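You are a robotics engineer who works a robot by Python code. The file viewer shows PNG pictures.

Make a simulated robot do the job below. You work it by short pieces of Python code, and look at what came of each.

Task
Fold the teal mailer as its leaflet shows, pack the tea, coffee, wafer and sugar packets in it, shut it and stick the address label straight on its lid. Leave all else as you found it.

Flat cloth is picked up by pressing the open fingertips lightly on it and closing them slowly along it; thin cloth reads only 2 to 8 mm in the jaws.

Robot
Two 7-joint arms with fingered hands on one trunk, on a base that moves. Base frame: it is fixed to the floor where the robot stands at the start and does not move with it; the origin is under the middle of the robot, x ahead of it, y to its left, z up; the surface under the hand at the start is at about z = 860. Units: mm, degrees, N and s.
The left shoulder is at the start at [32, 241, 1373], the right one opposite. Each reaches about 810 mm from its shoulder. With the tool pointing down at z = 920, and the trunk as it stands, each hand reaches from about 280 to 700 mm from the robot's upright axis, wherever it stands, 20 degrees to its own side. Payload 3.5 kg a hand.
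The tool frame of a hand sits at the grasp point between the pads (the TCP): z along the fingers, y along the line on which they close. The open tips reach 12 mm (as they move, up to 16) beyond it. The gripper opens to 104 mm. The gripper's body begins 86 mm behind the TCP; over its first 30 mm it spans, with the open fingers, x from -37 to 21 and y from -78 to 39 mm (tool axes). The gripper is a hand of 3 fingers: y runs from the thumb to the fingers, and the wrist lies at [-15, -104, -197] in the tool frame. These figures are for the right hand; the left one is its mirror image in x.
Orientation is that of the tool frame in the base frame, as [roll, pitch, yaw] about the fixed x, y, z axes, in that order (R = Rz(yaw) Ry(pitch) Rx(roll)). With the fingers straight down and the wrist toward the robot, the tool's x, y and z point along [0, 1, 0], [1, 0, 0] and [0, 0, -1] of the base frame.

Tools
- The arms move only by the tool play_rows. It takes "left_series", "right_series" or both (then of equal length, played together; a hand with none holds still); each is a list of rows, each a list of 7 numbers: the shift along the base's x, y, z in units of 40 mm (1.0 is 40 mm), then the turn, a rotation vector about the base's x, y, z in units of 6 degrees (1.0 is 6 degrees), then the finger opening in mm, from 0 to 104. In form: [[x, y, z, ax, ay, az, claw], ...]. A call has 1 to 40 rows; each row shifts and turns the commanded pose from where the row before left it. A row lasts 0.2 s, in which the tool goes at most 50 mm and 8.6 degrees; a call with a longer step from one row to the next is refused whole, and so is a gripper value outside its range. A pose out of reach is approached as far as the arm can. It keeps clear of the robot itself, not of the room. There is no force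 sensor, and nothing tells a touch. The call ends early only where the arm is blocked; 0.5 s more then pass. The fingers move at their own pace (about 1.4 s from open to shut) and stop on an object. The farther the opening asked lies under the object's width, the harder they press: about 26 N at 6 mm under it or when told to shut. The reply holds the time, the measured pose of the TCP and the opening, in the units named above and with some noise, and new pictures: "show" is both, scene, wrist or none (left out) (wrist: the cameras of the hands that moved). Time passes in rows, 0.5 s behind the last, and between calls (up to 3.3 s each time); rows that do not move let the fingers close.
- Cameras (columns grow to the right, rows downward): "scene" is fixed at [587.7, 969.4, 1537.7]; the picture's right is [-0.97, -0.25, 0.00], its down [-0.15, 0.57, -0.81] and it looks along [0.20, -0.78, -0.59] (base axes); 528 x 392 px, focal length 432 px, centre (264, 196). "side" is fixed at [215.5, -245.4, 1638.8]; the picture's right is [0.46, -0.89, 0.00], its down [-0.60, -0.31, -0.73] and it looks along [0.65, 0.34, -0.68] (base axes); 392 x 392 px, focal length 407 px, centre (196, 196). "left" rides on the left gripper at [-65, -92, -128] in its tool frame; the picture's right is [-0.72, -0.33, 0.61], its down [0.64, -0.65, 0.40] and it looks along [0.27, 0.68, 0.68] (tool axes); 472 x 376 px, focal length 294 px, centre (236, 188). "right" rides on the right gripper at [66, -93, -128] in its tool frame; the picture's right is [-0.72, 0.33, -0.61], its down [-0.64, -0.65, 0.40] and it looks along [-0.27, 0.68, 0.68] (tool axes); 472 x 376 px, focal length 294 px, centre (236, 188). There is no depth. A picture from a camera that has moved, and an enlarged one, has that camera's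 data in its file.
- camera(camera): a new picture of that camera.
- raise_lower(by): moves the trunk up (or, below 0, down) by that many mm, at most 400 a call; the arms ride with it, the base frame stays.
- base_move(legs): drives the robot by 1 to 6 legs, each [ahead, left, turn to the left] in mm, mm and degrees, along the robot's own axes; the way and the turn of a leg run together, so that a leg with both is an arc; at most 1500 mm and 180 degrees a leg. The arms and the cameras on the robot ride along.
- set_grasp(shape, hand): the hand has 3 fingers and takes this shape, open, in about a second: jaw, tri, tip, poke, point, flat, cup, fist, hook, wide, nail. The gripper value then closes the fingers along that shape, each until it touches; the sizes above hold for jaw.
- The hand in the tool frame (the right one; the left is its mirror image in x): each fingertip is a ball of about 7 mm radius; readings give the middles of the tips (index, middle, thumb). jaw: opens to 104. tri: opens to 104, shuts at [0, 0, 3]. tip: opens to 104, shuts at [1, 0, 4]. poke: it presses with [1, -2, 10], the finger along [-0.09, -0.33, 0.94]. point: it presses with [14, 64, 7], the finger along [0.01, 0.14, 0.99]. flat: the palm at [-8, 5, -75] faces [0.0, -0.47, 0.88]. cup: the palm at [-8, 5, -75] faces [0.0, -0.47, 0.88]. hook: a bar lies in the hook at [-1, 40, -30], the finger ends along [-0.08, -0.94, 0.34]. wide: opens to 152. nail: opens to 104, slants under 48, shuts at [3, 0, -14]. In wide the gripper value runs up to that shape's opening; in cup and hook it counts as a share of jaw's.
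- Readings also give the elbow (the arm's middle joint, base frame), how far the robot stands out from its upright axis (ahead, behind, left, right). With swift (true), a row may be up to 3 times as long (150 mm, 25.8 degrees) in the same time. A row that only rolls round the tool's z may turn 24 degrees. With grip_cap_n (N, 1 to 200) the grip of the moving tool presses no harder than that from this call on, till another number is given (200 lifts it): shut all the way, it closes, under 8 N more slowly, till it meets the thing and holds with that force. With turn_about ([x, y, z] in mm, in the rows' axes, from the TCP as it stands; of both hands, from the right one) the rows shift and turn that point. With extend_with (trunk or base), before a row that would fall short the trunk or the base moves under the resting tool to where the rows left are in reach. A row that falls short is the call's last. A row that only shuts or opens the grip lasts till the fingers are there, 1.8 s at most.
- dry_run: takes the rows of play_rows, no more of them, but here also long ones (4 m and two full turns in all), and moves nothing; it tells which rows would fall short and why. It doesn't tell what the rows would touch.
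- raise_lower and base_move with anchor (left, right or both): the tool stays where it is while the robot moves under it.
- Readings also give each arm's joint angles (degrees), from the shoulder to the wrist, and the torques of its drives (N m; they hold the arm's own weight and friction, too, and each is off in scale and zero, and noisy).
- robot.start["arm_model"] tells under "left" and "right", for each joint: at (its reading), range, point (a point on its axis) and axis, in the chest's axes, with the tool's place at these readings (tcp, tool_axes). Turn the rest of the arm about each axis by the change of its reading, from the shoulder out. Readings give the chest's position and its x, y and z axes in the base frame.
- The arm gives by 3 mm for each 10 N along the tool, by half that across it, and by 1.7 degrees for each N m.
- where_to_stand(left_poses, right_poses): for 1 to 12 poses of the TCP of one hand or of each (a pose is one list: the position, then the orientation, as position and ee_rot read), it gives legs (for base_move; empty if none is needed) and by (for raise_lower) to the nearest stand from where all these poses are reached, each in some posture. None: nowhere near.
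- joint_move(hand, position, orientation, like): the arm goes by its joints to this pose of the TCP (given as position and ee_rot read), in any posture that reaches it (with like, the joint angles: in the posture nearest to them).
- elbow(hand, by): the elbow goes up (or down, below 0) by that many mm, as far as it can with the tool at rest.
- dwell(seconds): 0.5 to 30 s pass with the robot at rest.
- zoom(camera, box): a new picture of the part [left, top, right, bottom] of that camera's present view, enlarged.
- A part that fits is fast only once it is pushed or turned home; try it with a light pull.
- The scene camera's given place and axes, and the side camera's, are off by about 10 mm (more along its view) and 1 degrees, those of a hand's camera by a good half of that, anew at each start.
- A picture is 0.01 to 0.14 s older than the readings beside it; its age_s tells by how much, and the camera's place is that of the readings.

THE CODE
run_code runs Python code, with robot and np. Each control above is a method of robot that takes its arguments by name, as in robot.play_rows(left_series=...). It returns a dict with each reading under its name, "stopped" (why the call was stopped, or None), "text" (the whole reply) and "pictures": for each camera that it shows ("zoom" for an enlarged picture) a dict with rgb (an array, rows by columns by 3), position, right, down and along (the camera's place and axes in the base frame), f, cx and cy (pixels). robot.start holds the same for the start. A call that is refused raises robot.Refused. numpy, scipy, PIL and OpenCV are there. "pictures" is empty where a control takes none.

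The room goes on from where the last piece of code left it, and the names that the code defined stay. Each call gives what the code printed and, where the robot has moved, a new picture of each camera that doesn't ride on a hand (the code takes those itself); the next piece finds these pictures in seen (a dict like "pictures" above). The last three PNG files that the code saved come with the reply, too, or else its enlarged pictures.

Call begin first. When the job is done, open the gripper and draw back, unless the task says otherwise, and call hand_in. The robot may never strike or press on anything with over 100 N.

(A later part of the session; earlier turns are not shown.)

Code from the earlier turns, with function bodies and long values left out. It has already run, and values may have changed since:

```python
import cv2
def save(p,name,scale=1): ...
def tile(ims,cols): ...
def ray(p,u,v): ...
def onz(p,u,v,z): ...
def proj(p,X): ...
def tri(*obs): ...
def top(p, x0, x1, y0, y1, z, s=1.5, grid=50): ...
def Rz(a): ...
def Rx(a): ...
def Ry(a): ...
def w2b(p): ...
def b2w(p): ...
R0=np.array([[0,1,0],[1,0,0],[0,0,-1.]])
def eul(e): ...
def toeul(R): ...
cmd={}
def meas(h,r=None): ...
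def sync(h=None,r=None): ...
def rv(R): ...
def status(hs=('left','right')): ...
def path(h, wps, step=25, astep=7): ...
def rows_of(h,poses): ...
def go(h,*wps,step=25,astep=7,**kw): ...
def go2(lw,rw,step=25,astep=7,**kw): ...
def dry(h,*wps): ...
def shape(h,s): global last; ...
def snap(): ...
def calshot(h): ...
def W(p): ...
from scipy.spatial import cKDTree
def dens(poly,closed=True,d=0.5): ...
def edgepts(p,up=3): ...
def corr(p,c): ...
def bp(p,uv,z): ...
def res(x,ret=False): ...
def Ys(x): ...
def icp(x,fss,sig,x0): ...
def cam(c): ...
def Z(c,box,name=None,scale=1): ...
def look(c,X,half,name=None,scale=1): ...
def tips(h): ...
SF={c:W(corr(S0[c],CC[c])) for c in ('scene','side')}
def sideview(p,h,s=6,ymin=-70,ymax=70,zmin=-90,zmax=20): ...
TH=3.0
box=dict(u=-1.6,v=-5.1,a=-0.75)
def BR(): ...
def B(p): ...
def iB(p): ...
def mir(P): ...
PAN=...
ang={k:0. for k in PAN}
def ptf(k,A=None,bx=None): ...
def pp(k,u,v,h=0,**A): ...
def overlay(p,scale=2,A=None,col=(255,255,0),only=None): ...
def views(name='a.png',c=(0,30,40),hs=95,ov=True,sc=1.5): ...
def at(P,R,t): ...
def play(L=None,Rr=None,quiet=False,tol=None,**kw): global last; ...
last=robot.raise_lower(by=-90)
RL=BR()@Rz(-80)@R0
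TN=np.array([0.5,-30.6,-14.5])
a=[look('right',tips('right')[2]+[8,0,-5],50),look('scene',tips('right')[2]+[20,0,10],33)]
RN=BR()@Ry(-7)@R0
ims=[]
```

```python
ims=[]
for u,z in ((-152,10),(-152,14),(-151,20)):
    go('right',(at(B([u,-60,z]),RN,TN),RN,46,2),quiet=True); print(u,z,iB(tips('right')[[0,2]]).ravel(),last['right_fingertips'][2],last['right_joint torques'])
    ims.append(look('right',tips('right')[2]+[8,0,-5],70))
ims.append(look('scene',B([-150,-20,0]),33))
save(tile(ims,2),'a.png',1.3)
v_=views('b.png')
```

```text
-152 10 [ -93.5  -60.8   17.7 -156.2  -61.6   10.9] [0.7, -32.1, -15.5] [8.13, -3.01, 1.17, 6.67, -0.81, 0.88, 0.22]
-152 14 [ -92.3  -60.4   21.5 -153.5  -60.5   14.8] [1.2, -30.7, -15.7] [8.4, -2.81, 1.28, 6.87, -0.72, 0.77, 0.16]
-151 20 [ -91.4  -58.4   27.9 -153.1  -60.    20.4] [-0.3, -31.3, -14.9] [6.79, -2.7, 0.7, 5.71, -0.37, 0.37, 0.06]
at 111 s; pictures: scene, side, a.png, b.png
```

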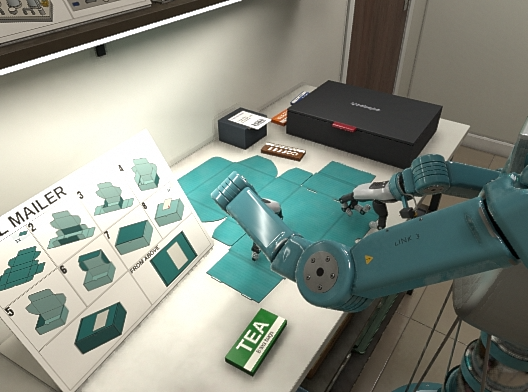

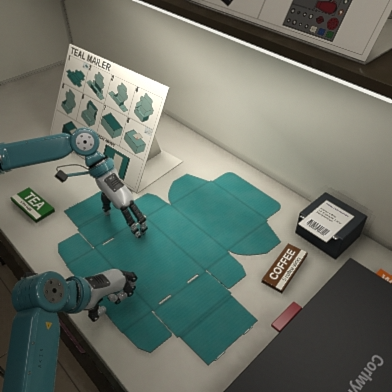

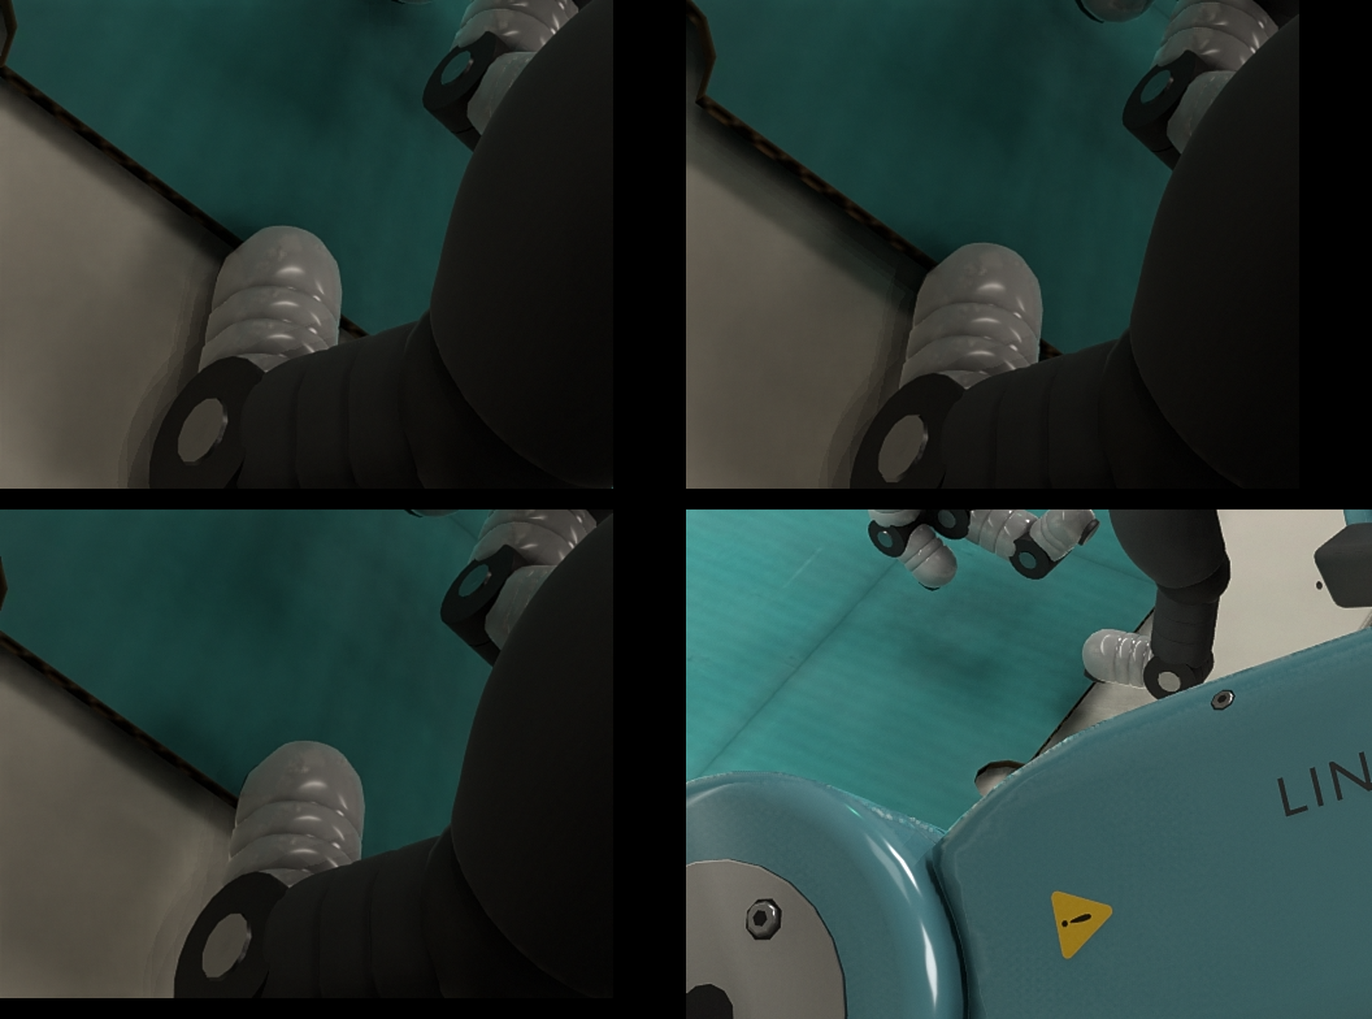

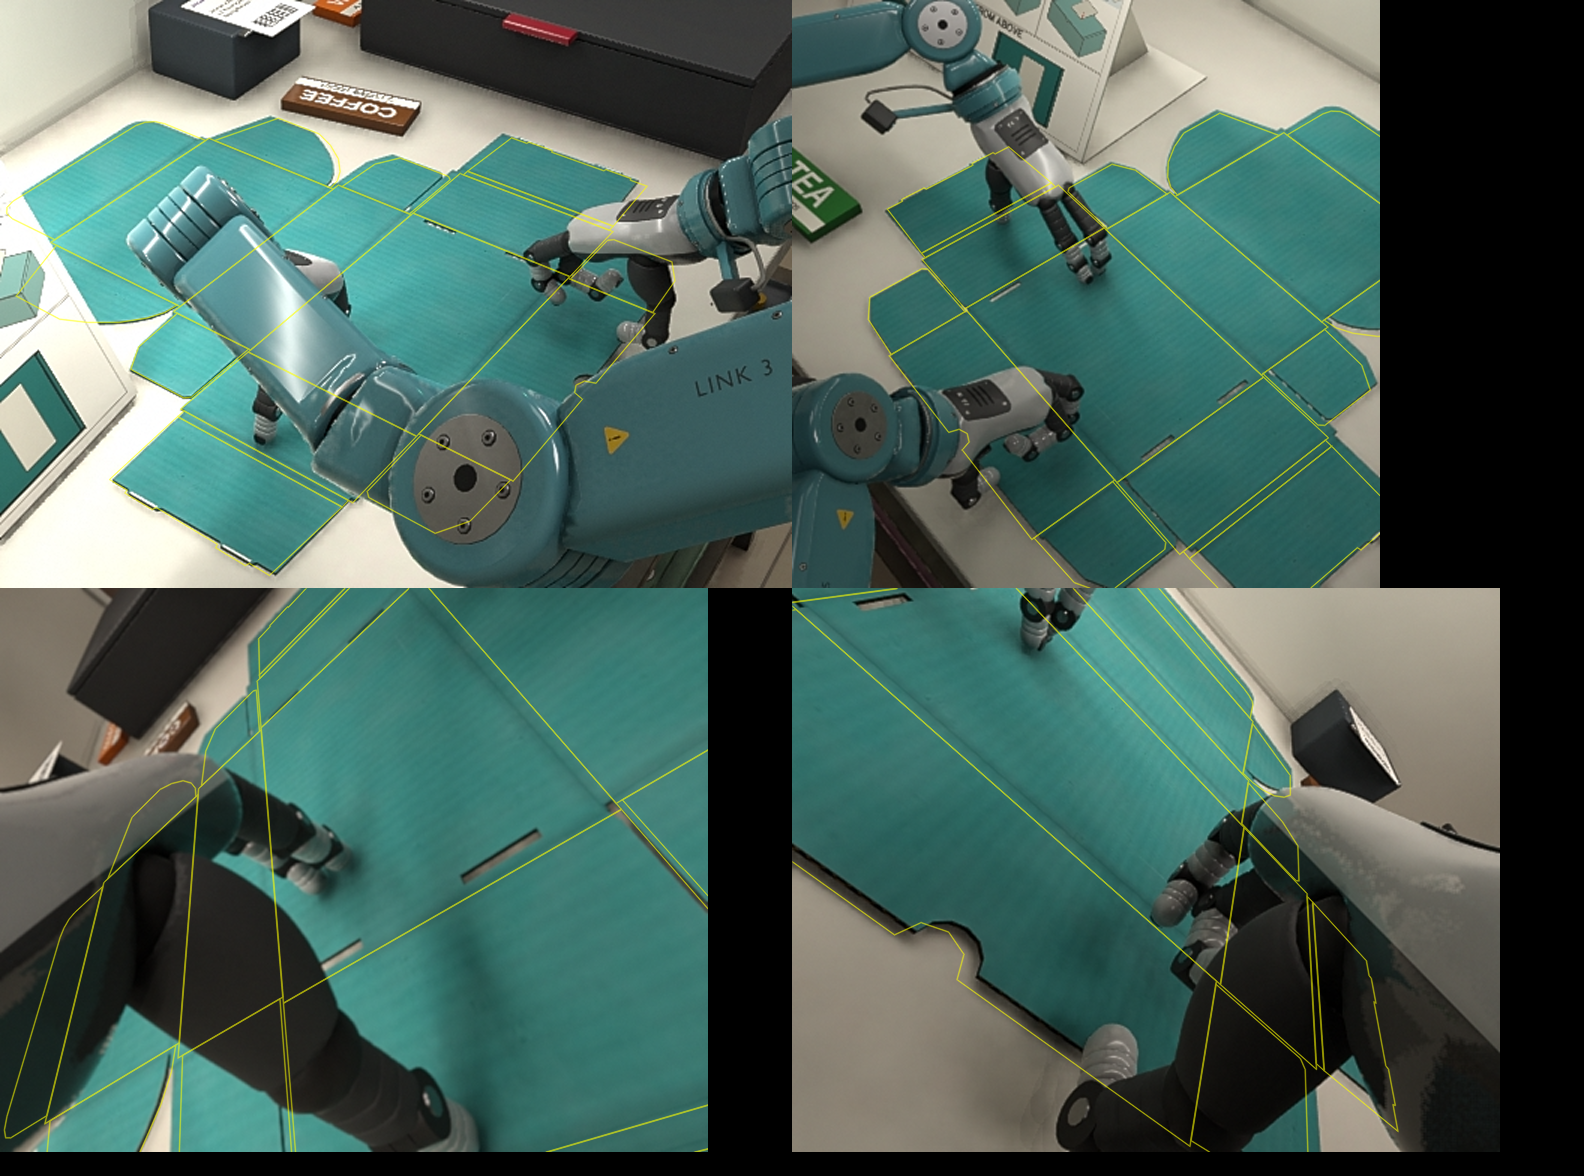

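```python
def edgepts2(p,up=2):
    im=cv2.resize(p['rgb'],None,fx=up,fy=up,interpolation=cv2.INTER_CUBIC).astype(np.float32)
    R,G,Bl=im[...,0],im[...,1],im[...,2]
    t=(G+Bl)/2-R
    tl=cv2.dilate(t,np.ones((5*up,5*up)))
    m=((t>0.45*tl)&(t>10)&(tl>22)).astype(np.uint8)
    br=cv2.dilate(((R>85)&(t<5)).astype(np.uint8),np.ones((7*up,7*up)))
    cs,_=cv2.findContours(m,cv2.RETR_LIST,cv2.CHAIN_APPROX_NONE)
    P=np.vstack([c[:,0,:] for c in cs if len(c)>30]+[np.zeros((0,2),int)])
    P=P[(br[P[:,1],P[:,0]]>0)&(P[:,0]>4)&(P[:,1]>4)&(P[:,0]<m.shape[1]-5)&(P[:,1]<m.shape[0]-5)]
    return (P[::3]+0.5)/up
MD={k:dens(np.array(PAN[k][3],float),d=1.5) for k in PAN}
sl=[dens(np.array([(su*25,sv*109.5),(su*55.5,sv*109.5),(su*55.5,sv*115),(su*25,sv*115)],float),d=1.5) for su in (1,-1) for sv in (1,-1)]
MD['floor']=(np.vstack([MD['floor'][0]]+[s[0] for s in sl]),np.vstack([MD['floor'][1]]+[s[1] for s in sl]))
def modelpts(A,bx):
    P=[];T=[]
    for k in PAN:
        R,t=ptf(k,A,bx); q,n=MD[k]
        P.append(np.c_[q,np.full(len(q),TH*0.7)]@R.T+t); T.append(np.c_[-n[:,1],n[:,0],np.zeros(len(q))]@R.T)
    return np.vstack(P),np.vstack(T)
def fit(pics,names=('u','v','a'),scales=(12,8,5,4,3,2,2,1.5,1.5),apply=True):
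    E=[edgepts2(p) for p in pics]
    xx=np.array([box[n] if n in box else ang[n] for n in names],float); x00=xx.copy()
    def mk(xx):
        A=dict(ang);bx=dict(box)
        for n,v in zip(names,xx): (bx if n in box else A)[n]=v
        return modelpts(A,bx)
    for fs in scales:
        P,T=mk(xx); Ps=[mk(xx+np.eye(len(xx))[k]*0.01)[0] for k in range(len(xx))]
        Js=[];rs=[];inl=[]
        for p,e in zip(pics,E):
            dep=(P-p['position'])@p['along']; ok=np.where(dep>30)[0]
            uv=proj(p,P[ok]); d,ii=cKDTree(uv).query(e); jj=ok[ii]
            tg=proj(p,P[jj]+T[jj]*0.1)-uv[ii]; n=np.c_[-tg[:,1],tg[:,0]]; n/=np.linalg.norm(n,axis=1)[:,None]+1e-9
            mm=dep[jj]/p['f']; w=1/(1+(d*mm/fs)**2)*np.minimum(1,mm)**0.5
            rs.append(((uv[ii]-e)*n).sum(1)*mm*w); Js.append(np.stack([((proj(p,Q[jj])-uv[ii])*n).sum(1)*mm*w/0.01 for Q in Ps],1)); inl.append((int((d*mm<2).sum()),len(e)))
        J=np.vstack(Js+[np.eye(len(xx))*0.1]); r=np.concatenate(rs+[(xx-x00)*0.1])
        xx=xx-1.3*np.linalg.lstsq(J,r,rcond=None)[0]
    print('fit',{n:round(float(v),1) for n,v in zip(names,xx)},inl)
    if apply:
        for n,v in zip(names,xx): (box if n in box else ang)[n]=float(v)
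def pics(c=(0,30,40),hs=95): return [look('scene',B(c),hs),look('side',B(c),hs*1.15),cam('left'),cam('right')]
def show(a,name='a.png',ov=True,sc=1.5,cols=2):
    save(tile([overlay(p,sc) if ov else cv2.resize(p['rgb'],None,fx=sc,fy=sc,interpolation=cv2.INTER_CUBIC) for p in a],cols),name)
go('right',([-150,-100,60],R0),([-140,-190,90],Rz(20)@R0))
v_=pics(); fit(v_)
save(top(SF['scene'],-300,450,-650,500,0,1.2,50),'a.png')
show(v_,'b.png')
```

```text
right p [-143.  -190.9   90.7] err [-3.  -0.9  0.7] rerr [0.2 0.1 0. ] gap 46.1 J [  5.  39. -21. 139.  25. -84.  25.]
fit {'u': 2.5, 'v': -6.6, 'a': 0.5} [(675, 1603), (646, 1401), (205, 380), (359, 413)]
at 118 s; pictures: scene, side, a.png, b.png
```

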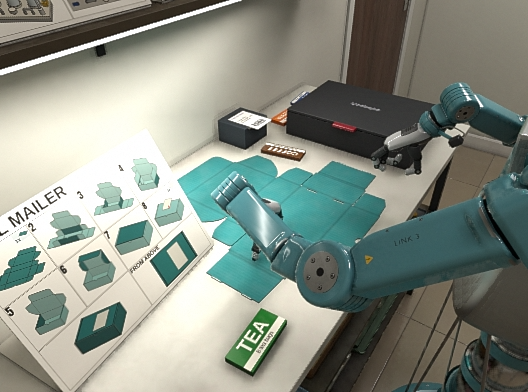

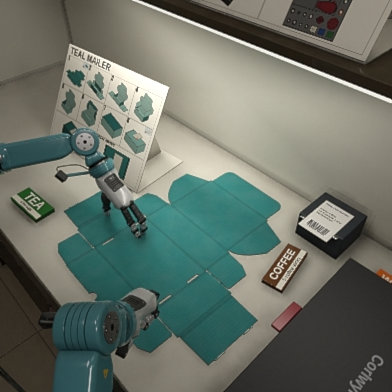

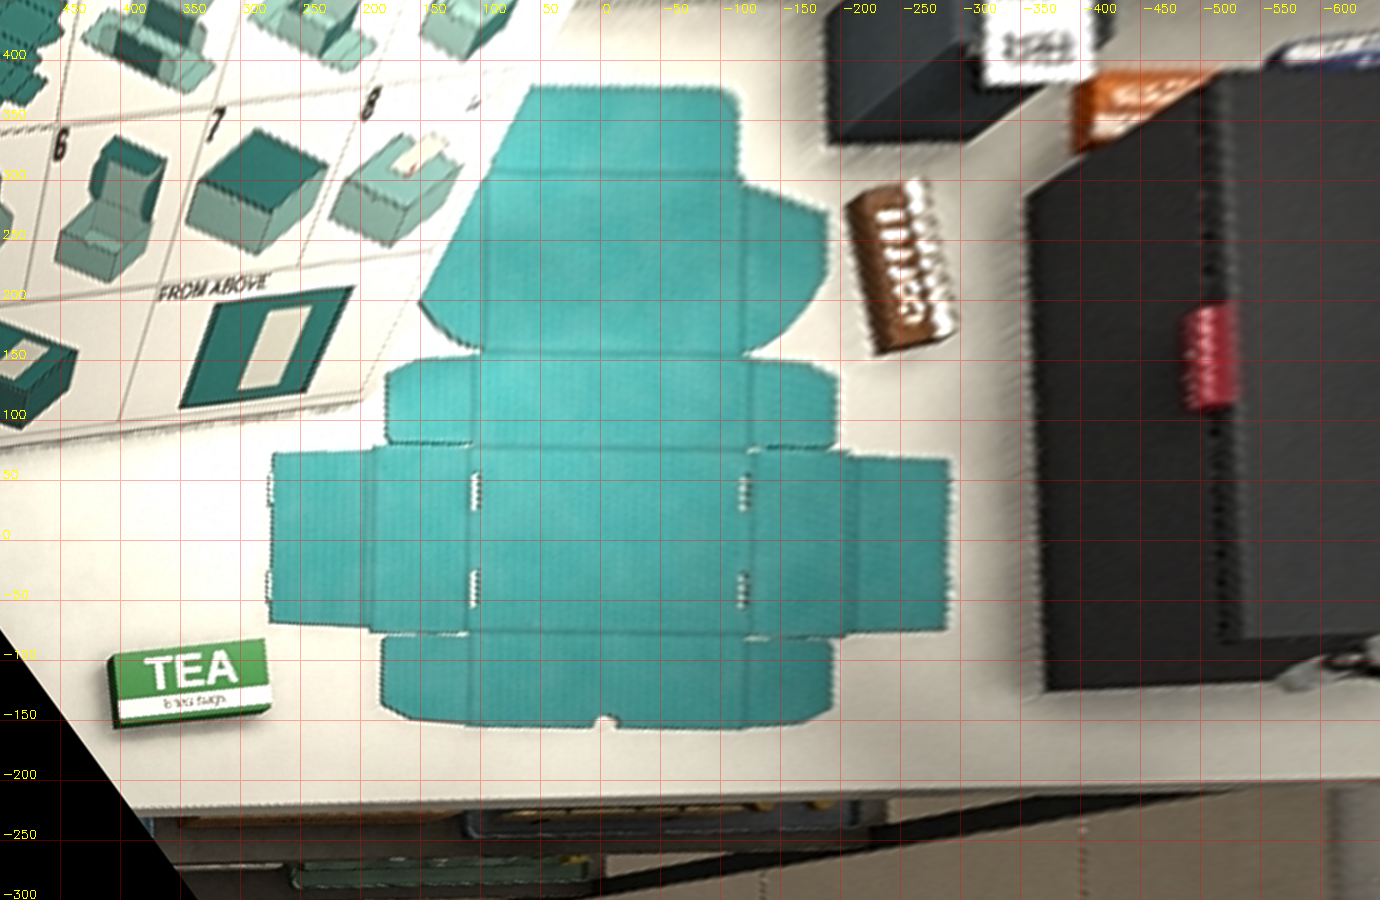

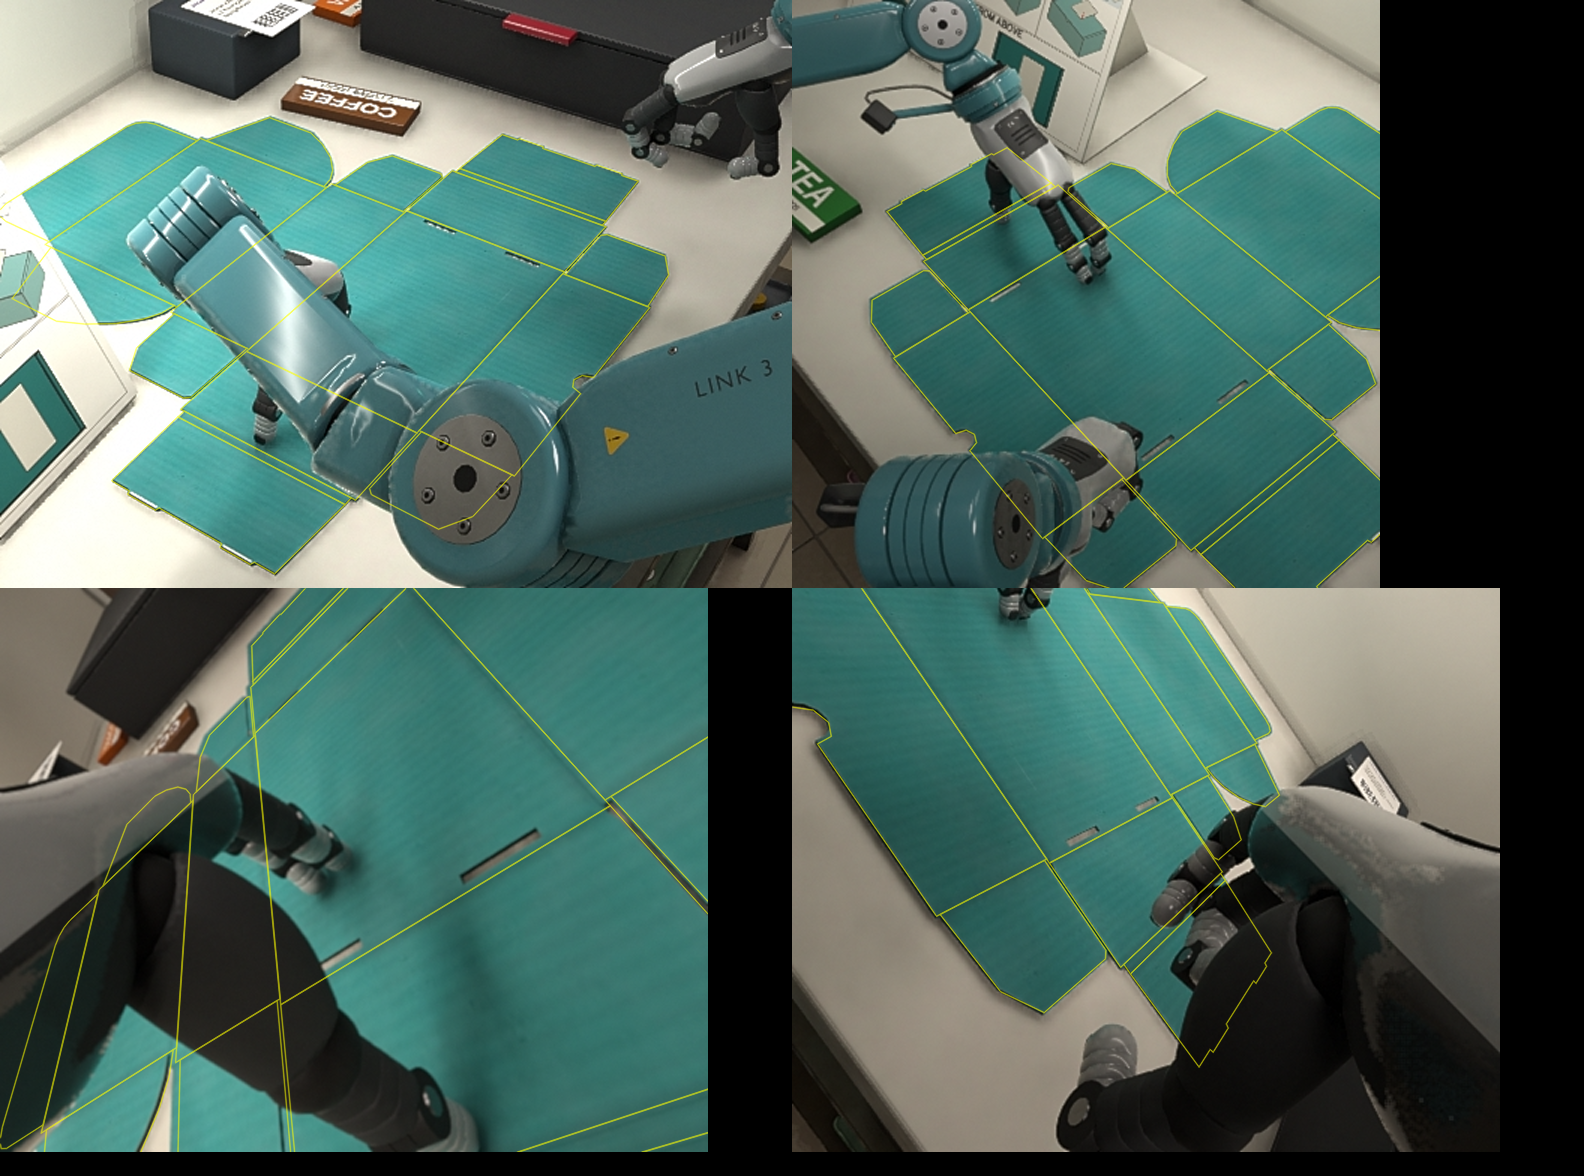

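```python
p0=cmd['left'][0].copy()
go('left',(p0+[0,0,1.5],),(p0+[-20,-8,1.5],),(p0+[-92,-8,1.5],),step=8)
box['u']-=92; box['v']-=8
v_=pics(); fit(v_); show(v_)
```

```text
left p [-71.4 116.6  12.9] err [ 5.5 -0.1  2.4] rerr [-0.9 -0.6  0.3] gap 97.1 J [ 35.  30. -42.  92.  69. -69. -48.]
fit {'u': -74.2, 'v': -9.5, 'a': 1.1} [(185, 1359), (119, 1269), (164, 556), (61, 398)]
at 126 s; pictures: scene, side, a.png
```

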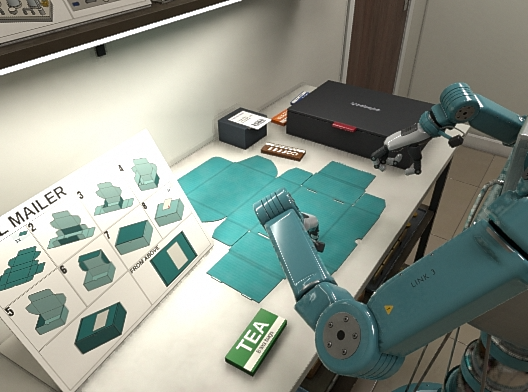

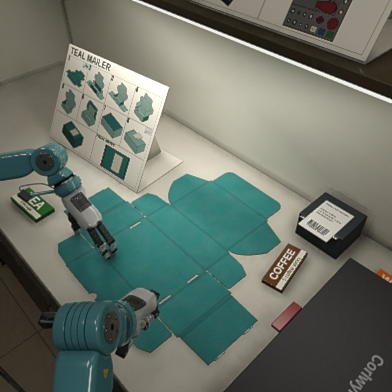

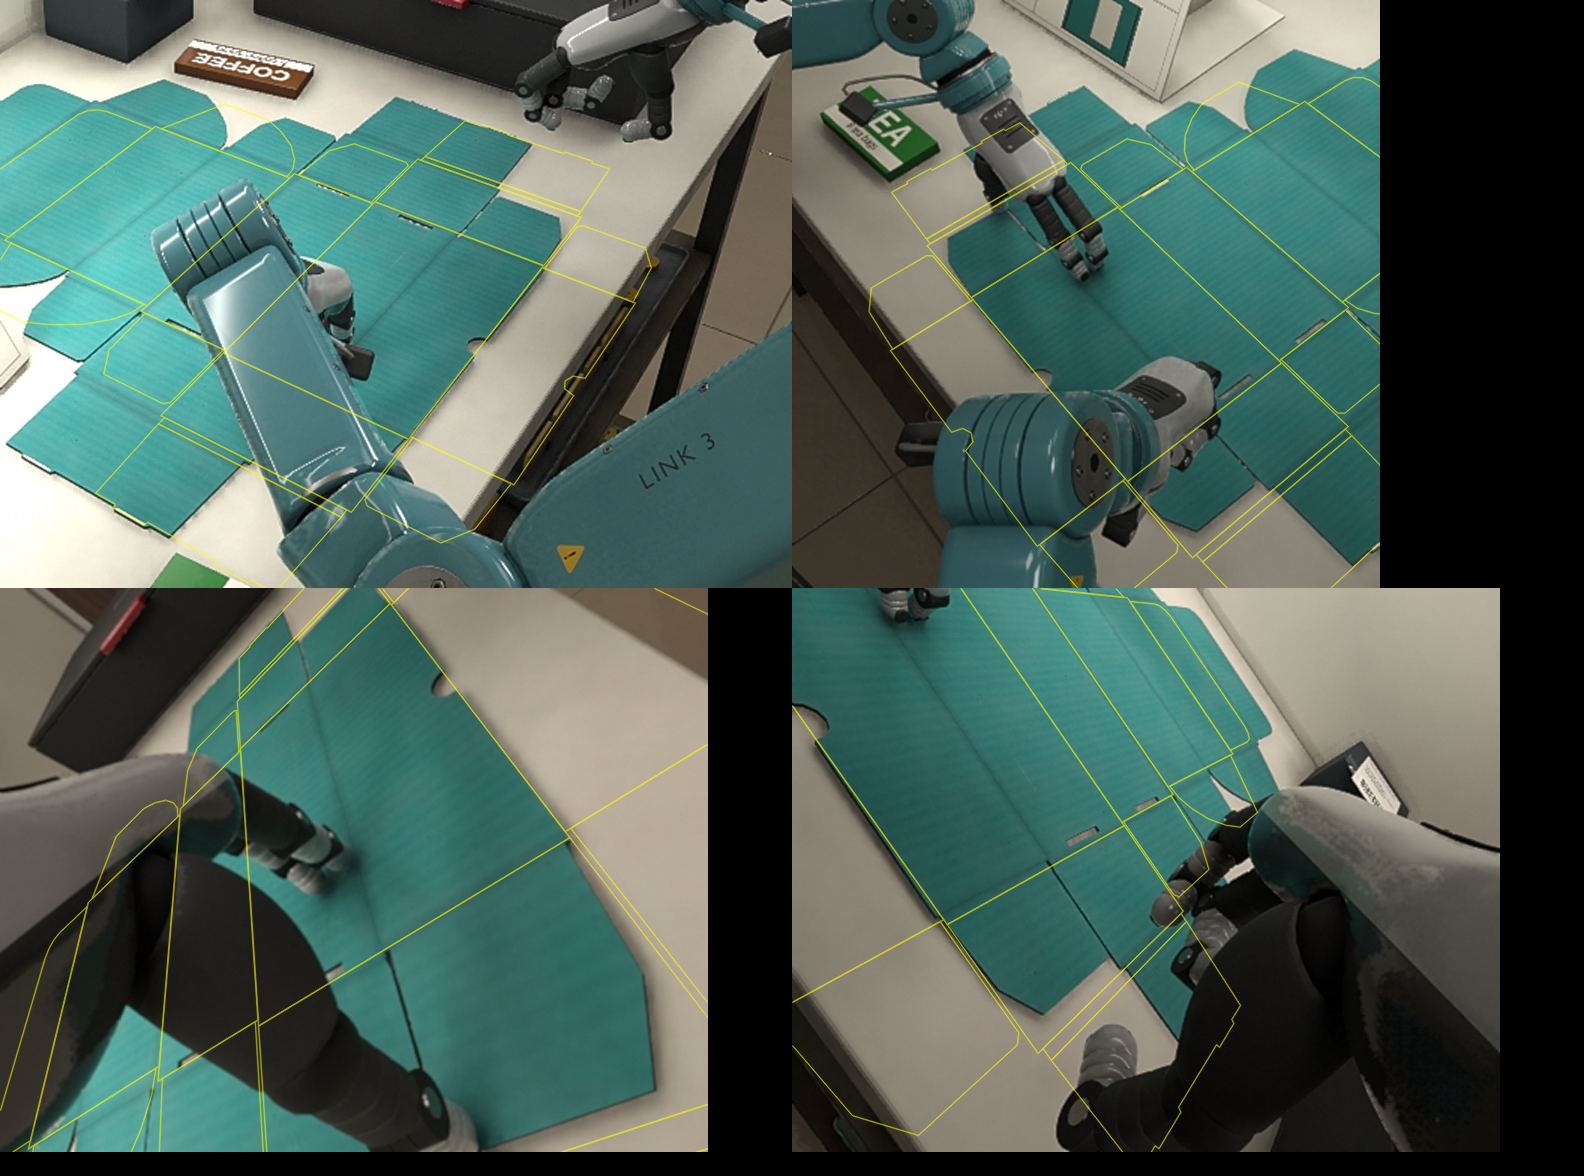

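```python
box.update(u=2.5,v=-6.6,a=0.5)
go('left',(cmd['left'][0]+[0,0,40],),([-40,100,160],Rz(20)@Rx(30)@R0))
shape('left','flat'); shape('right','flat')
go2([(None,None,104,3)],[(None,None,104,3)]); print(last['left_fingertips'],last['right_fingertips'])
a=[sideview(look('scene',cmd['left'][0]+cmd['left'][1]@[0,40,-60],45),'left',4,-70,130,-140,20)]
shape('left','jaw'); go('left',(None,None,104,3),quiet=True)
a.append(sideview(look('scene',cmd['left'][0]+cmd['left'][1]@[0,0,-50],45),'left',4,-100,100,-140,20))
go('left',(None,None,40,1),(None,None,40,2),quiet=True)
a.append(sideview(look('scene',cmd['left'][0]+cmd['left'][1]@[0,0,-50],45),'left',4,-100,100,-140,20))
go('left',(None,None,3,1),(None,None,3,2),quiet=True)
a.append(sideview(look('scene',cmd['left'][0]+cmd['left'][1]@[0,0,-50],45),'left',4,-100,100,-140,20))
save(tile(a,2),'a.png')
shape('left','flat')
```

```text
left p [-39.2 101.5 158.9] err [ 0.8  1.5 -1.1] rerr [-0.1  0.   0.3] gap 97.1 J [  87.    7.  -97.   91.   49. -116.   88.]
left flat [[-10.8, 93.6, -20.8], [11.1, 102.6, -16.5], [-48.4, 52.5, -45.2]] 0.1
right flat [[10.6, 94.0, -22.0], [-11.5, 103.0, -16.2], [49.7, 51.7, -47.5]] 96.0
left p [-39.4 101.5 158.6] err [ 0.6  1.5 -1.4] rerr [-0.1  0.2  0.2] gap 0.1 J [  86.    7.  -96.   91.   49. -116.   87.]
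right p [-143.3 -191.4   89.2] err [-3.3 -1.4 -0.8] rerr [ 0.2  0.2 -0.1] gap 96.0 J [  6.  38. -21. 139.  25. -84.  26.]
[[-10.9, 96.5, -24.8], [10.6, 106.0, -18.5], [-39.1, 56.5, -46.7]] [[12.2, 96.8, -24.8], [-11.1, 105.9, -19.8], [39.2, 56.7, -47.1]]
left jaw [[-6.4, 56.9, 4.0], [10.7, 62.0, 3.7], [-10.6, -49.8, 3.5]] 99.2
left flat [[-10.9, 92.7, -19.9], [11.0, 102.7, -16.6], [-44.4, 53.3, -45.9]] 96.0
at 142 s; pictures: scene, side, a.png
```

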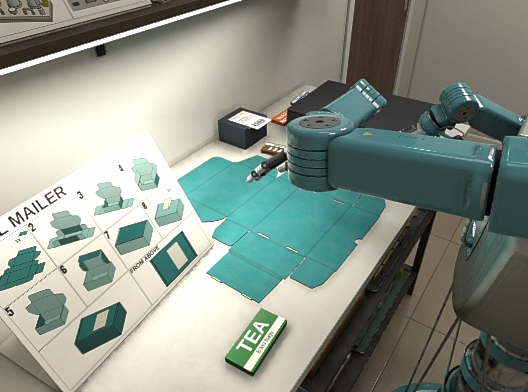

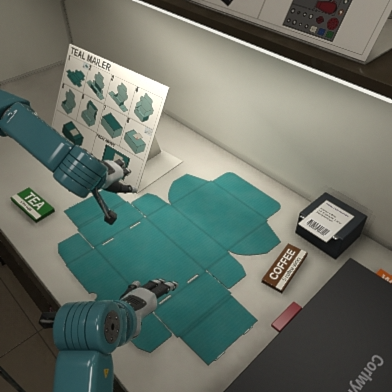

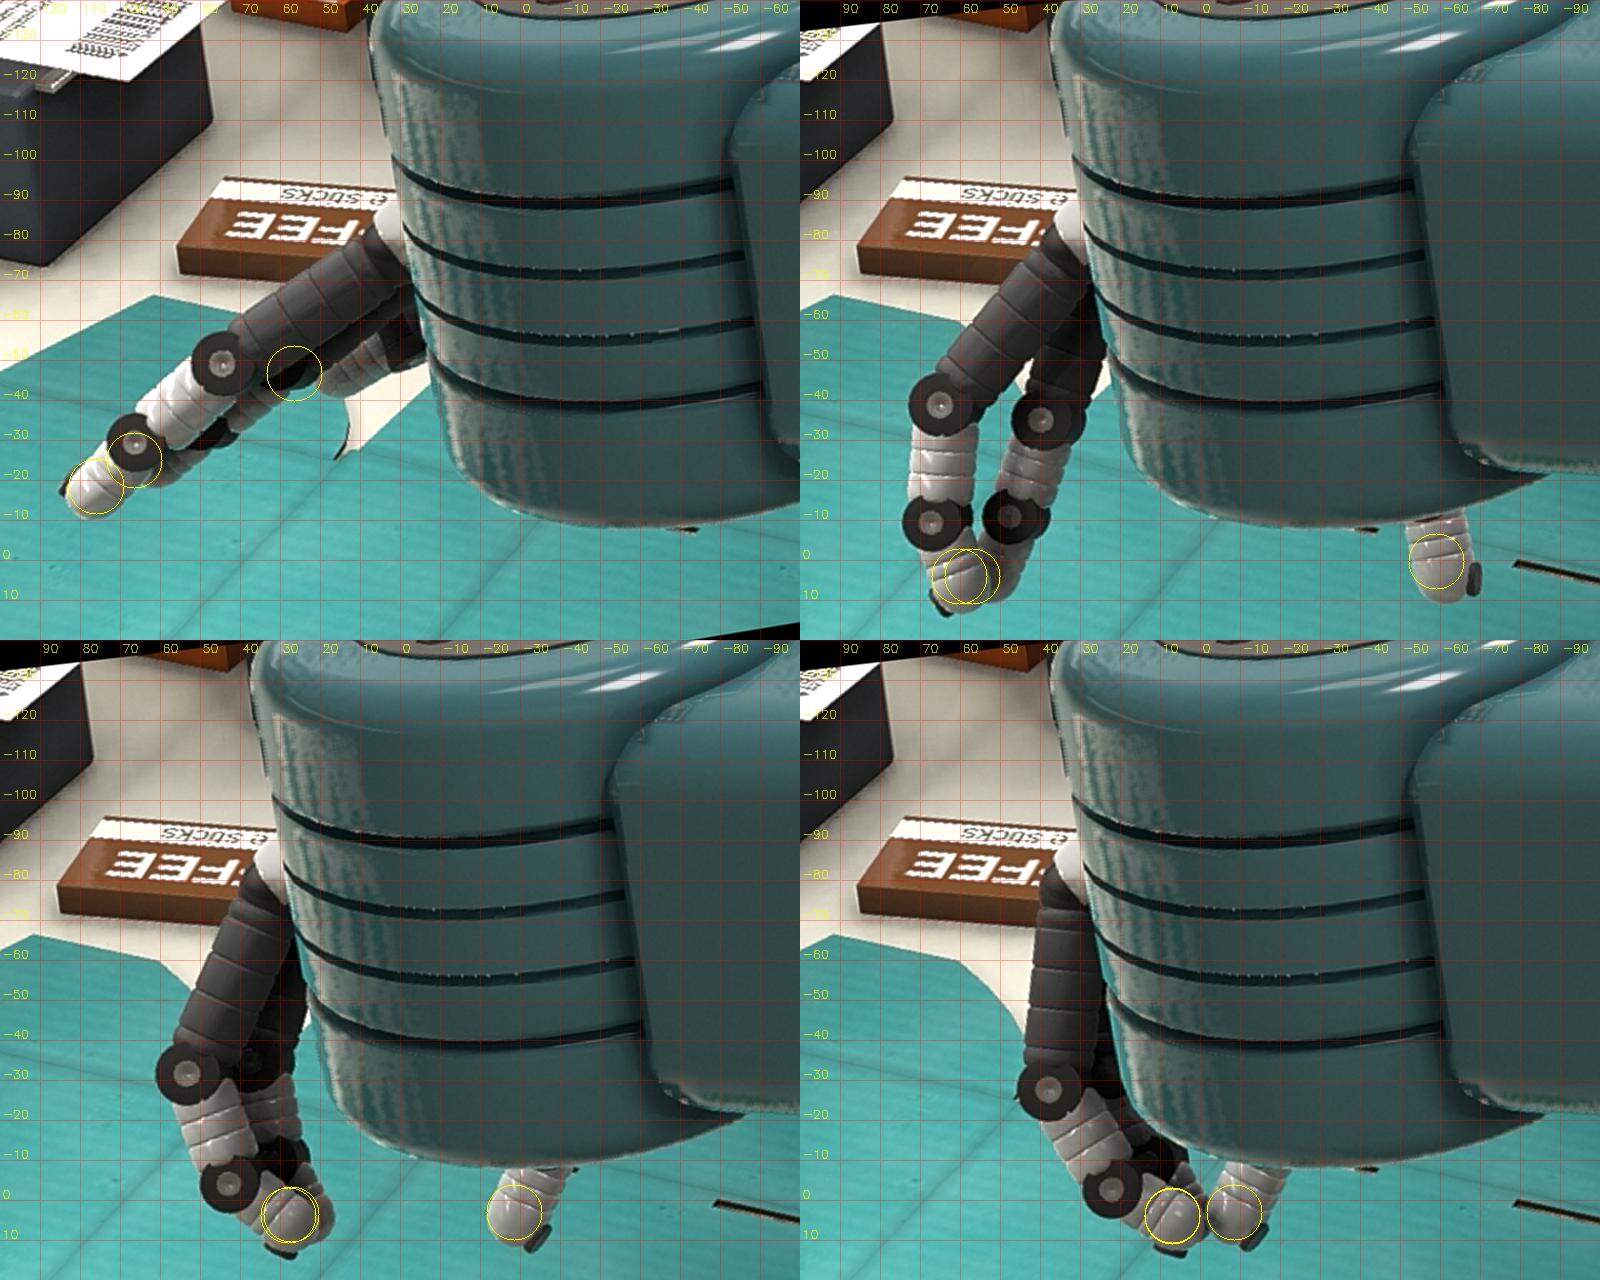

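```python
FM={'left':np.array([10.6,106,-18.5]),'right':np.array([-11.1,106,-19.8])}
def fl(h,P,R): return (at(P,R,FM[h]),R)
RLf=Rz(-20)@R0; RRf=Rz(20)@R0
go2([fl('left',[50,70,120],RLf),fl('left',[50,70,25],RLf)],[fl('right',[50,-80,120],RRf),fl('right',[50,-80,25],RRf)])
print(tips('left'),tips('right'),last['left_joint torques'],last['right_joint torques'])
go2([fl('left',[50,70,6],RLf)],[fl('right',[50,-80,6],RRf)],step=5)
print(tips('left'),tips('right'),last['left_joint torques'],last['right_joint torques'],last['left_fingertips'],last['right_fingertips'])
go2([fl('left',[30,62,6],RLf)],[fl('right',[30,-88,6],RRf)],step=4)
box['u']-=10; box['v']-=4
v_=pics(); fit(v_,scales=(20,15,12,8,5,4,3,2,2,1.5)); show(v_)
```

```text
left p [-52.5  99.6   8.4] err [0.8 3.4 1.9] rerr [0.1 0.2 0.1] gap 96.0 J [  70.   35. -103.  105.   25.  -54.   74.]
right p [ -56.  -103.8    5.4] err [-2.6  2.   0.2] rerr [ 0.1  0.1 -0.1] gap 96.0 J [ 19.  21. -36. 108.  13. -72.  23.]
[[ 33.8  55.8  32.1]
 [ 50.9  73.5  26.8]
 [-11.5  42.2  55.9]] [[ 30.9 -59.4  30.1]
 [ 47.4 -78.3  25. ]
 [-16.5 -47.4  52.3]] [10.43, 1.98, 5.54, 1.51, -0.48, 0.53, 0.19] [10.33, -0.04, 2.1, 5.89, -0.14, 0.55, 0.12]
left p [-52.5  97.8 -12.2] err [0.8 1.5 0.3] rerr [-0.  -0.3  0.1] gap 96.0 J [  67.   34. -102.  102.   22.  -53.   74.]
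right p [ -54.8 -105.3  -13.2] err [-1.4  0.5  0.6] rerr [ 0.3 -0.3 -0.1] gap 96.0 J [ 18.  21. -37. 105.  12. -68.  23.]
[[ 33.6  53.9  12.3]
 [ 51.5  71.6   7.7]
 [-11.9  40.4  35.7]] [[ 31.9 -61.   12.3]
 [ 49.1 -79.2   8.1]
 [-15.6 -49.1  34.2]] [9.63, 2.64, 4.75, 1.92, -0.25, 0.32, 0.17] [8.34, 1.63, 1.85, 4.96, -0.17, 0.33, 0.16] [[-11.9, 96.0, -24.0], [10.8, 106.8, -19.3], [-40.1, 57.9, -47.7]] [[12.2, 96.8, -24.8], [-10.8, 106.7, -20.6], [39.7, 56.3, -46.9]]
left p [-71.8  90.2 -13.2] err [ 1.4  1.9 -0.7] rerr [-0.  -0.4  0.2] gap 96.0 J [  66.   34. -103.  106.   19.  -56.   78.]
right p [ -73.3 -113.7  -13.7] err [0.1 0.2 0.1] rerr [ 0.3 -0.5 -0. ] gap 96.0 J [ 14.  23. -36. 109.  11. -68.  24.]
fit {'u': -3.3, 'v': -8.9, 'a': 0.6} [(598, 1550), (639, 1301), (121, 261), (144, 202)]
at 148 s; pictures: scene, side, a.png
```

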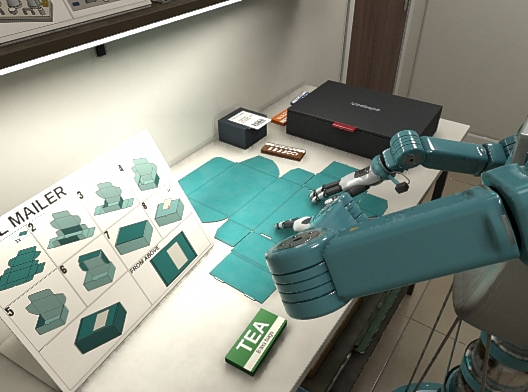

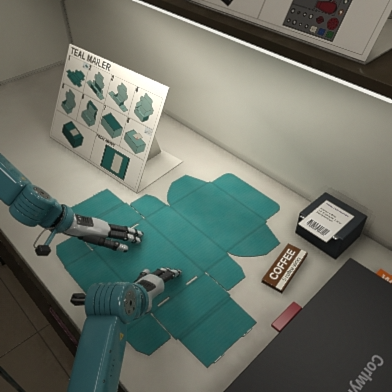

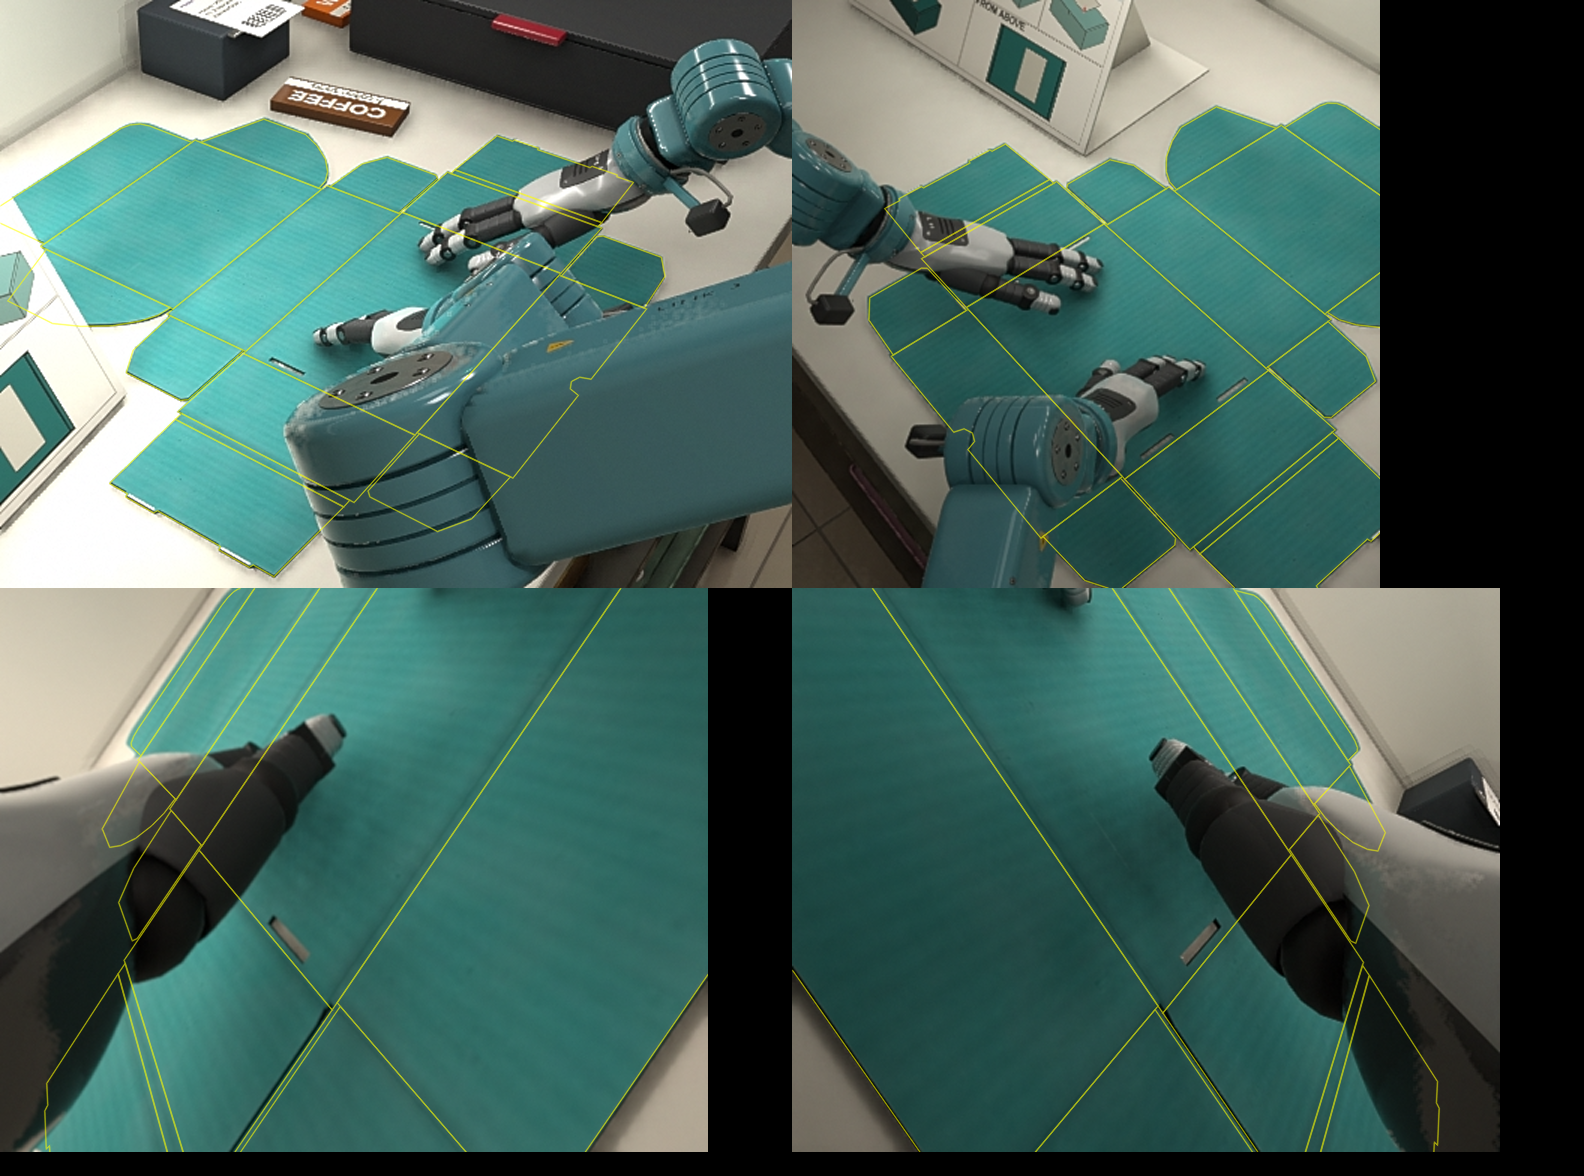

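```python
go2([fl('left',[30,62,-1],RLf)],[fl('right',[30,-88,-1],RRf)],step=4)
print(tips('left'),tips('right'),last['left_joint torques'],last['right_joint torques'],last['left_fingertips'],last['right_fingertips'])
go2([fl('left',[10,56,-1],RLf)],[fl('right',[10,-94,-1],RRf)],step=4)
print(tips('left'),tips('right'),last['left_joint torques'],last['right_joint torques'],last['left_fingertips'],last['right_fingertips'])
box['u']-=12; box['v']-=4
v_=pics(); fit(v_,scales=(20,15,12,8,5,4,3,2,2,1.5)); show(v_[:2])
```

```text
left p [-71.4  90.  -16.3] err [1.8 1.7 3.2] rerr [-0.2 -1.4  0.4] gap 96.0 J [  65.   34. -103.  105.   17.  -56.   78.]
right p [ -75.  -114.1  -17.6] err [-1.6 -0.3  3.2] rerr [ 0.7 -1.9 -0.1] gap 96.0 J [ 14.  23. -36. 109.   9. -66.  24.]
[[ 14.4  46.7  10. ]
 [ 33.6  64.8   8.3]
 [-31.5  33.   32.6]] [[ 11.  -70.   10.6]
 [ 29.6 -88.3   6.6]
 [-37.1 -58.2  31.2]] [5.87, 1.28, 2.39, 1.81, 0.7, 0.48, 0.05] [3.94, 2.35, 0.6, 1.83, 0.37, -0.5, 0.12] [[-11.9, 96.0, -24.0], [11.6, 108.0, -21.9], [-40.1, 57.9, -47.7]] [[12.2, 96.8, -24.8], [-11.3, 107.9, -20.4], [39.7, 56.3, -46.9]]
left p [-91.   82.6 -16. ] err [2.2 0.3 3.5] rerr [-0.4 -1.6  0.5] gap 96.0 J [  63.   34. -103.  108.   14.  -59.   80.]
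right p [ -92.6 -117.8  -17.1] err [0.8 2.  3.7] rerr [ 0.6 -1.8  0. ] gap 96.0 J [ 10.  25. -36. 113.   8. -66.  25.]
[[ -5.2  39.5  10.6]
 [ 12.9  56.2   8.6]
 [-51.1  25.8  33.2]] [[ -6.6 -73.5  10.9]
 [ 11.3 -90.9   5.6]
 [-54.8 -61.7  31.6]] [4.47, 0.85, 0.99, 2.12, 1.2, 0.55, -0.01] [1.56, 3.89, -0.01, 0.92, 0.74, -1.31, 0.0] [[-11.9, 96.0, -24.0], [9.9, 107.4, -21.6], [-40.1, 57.9, -47.7]] [[12.2, 96.8, -24.8], [-10.3, 107.5, -19.1], [39.7, 56.3, -46.9]]
fit {'u': -7.9, 'v': -10.0, 'a': 0.6} [(593, 1429), (643, 1333), (165, 315), (144, 223)]
at 151 s; pictures: scene, side, a.png
```

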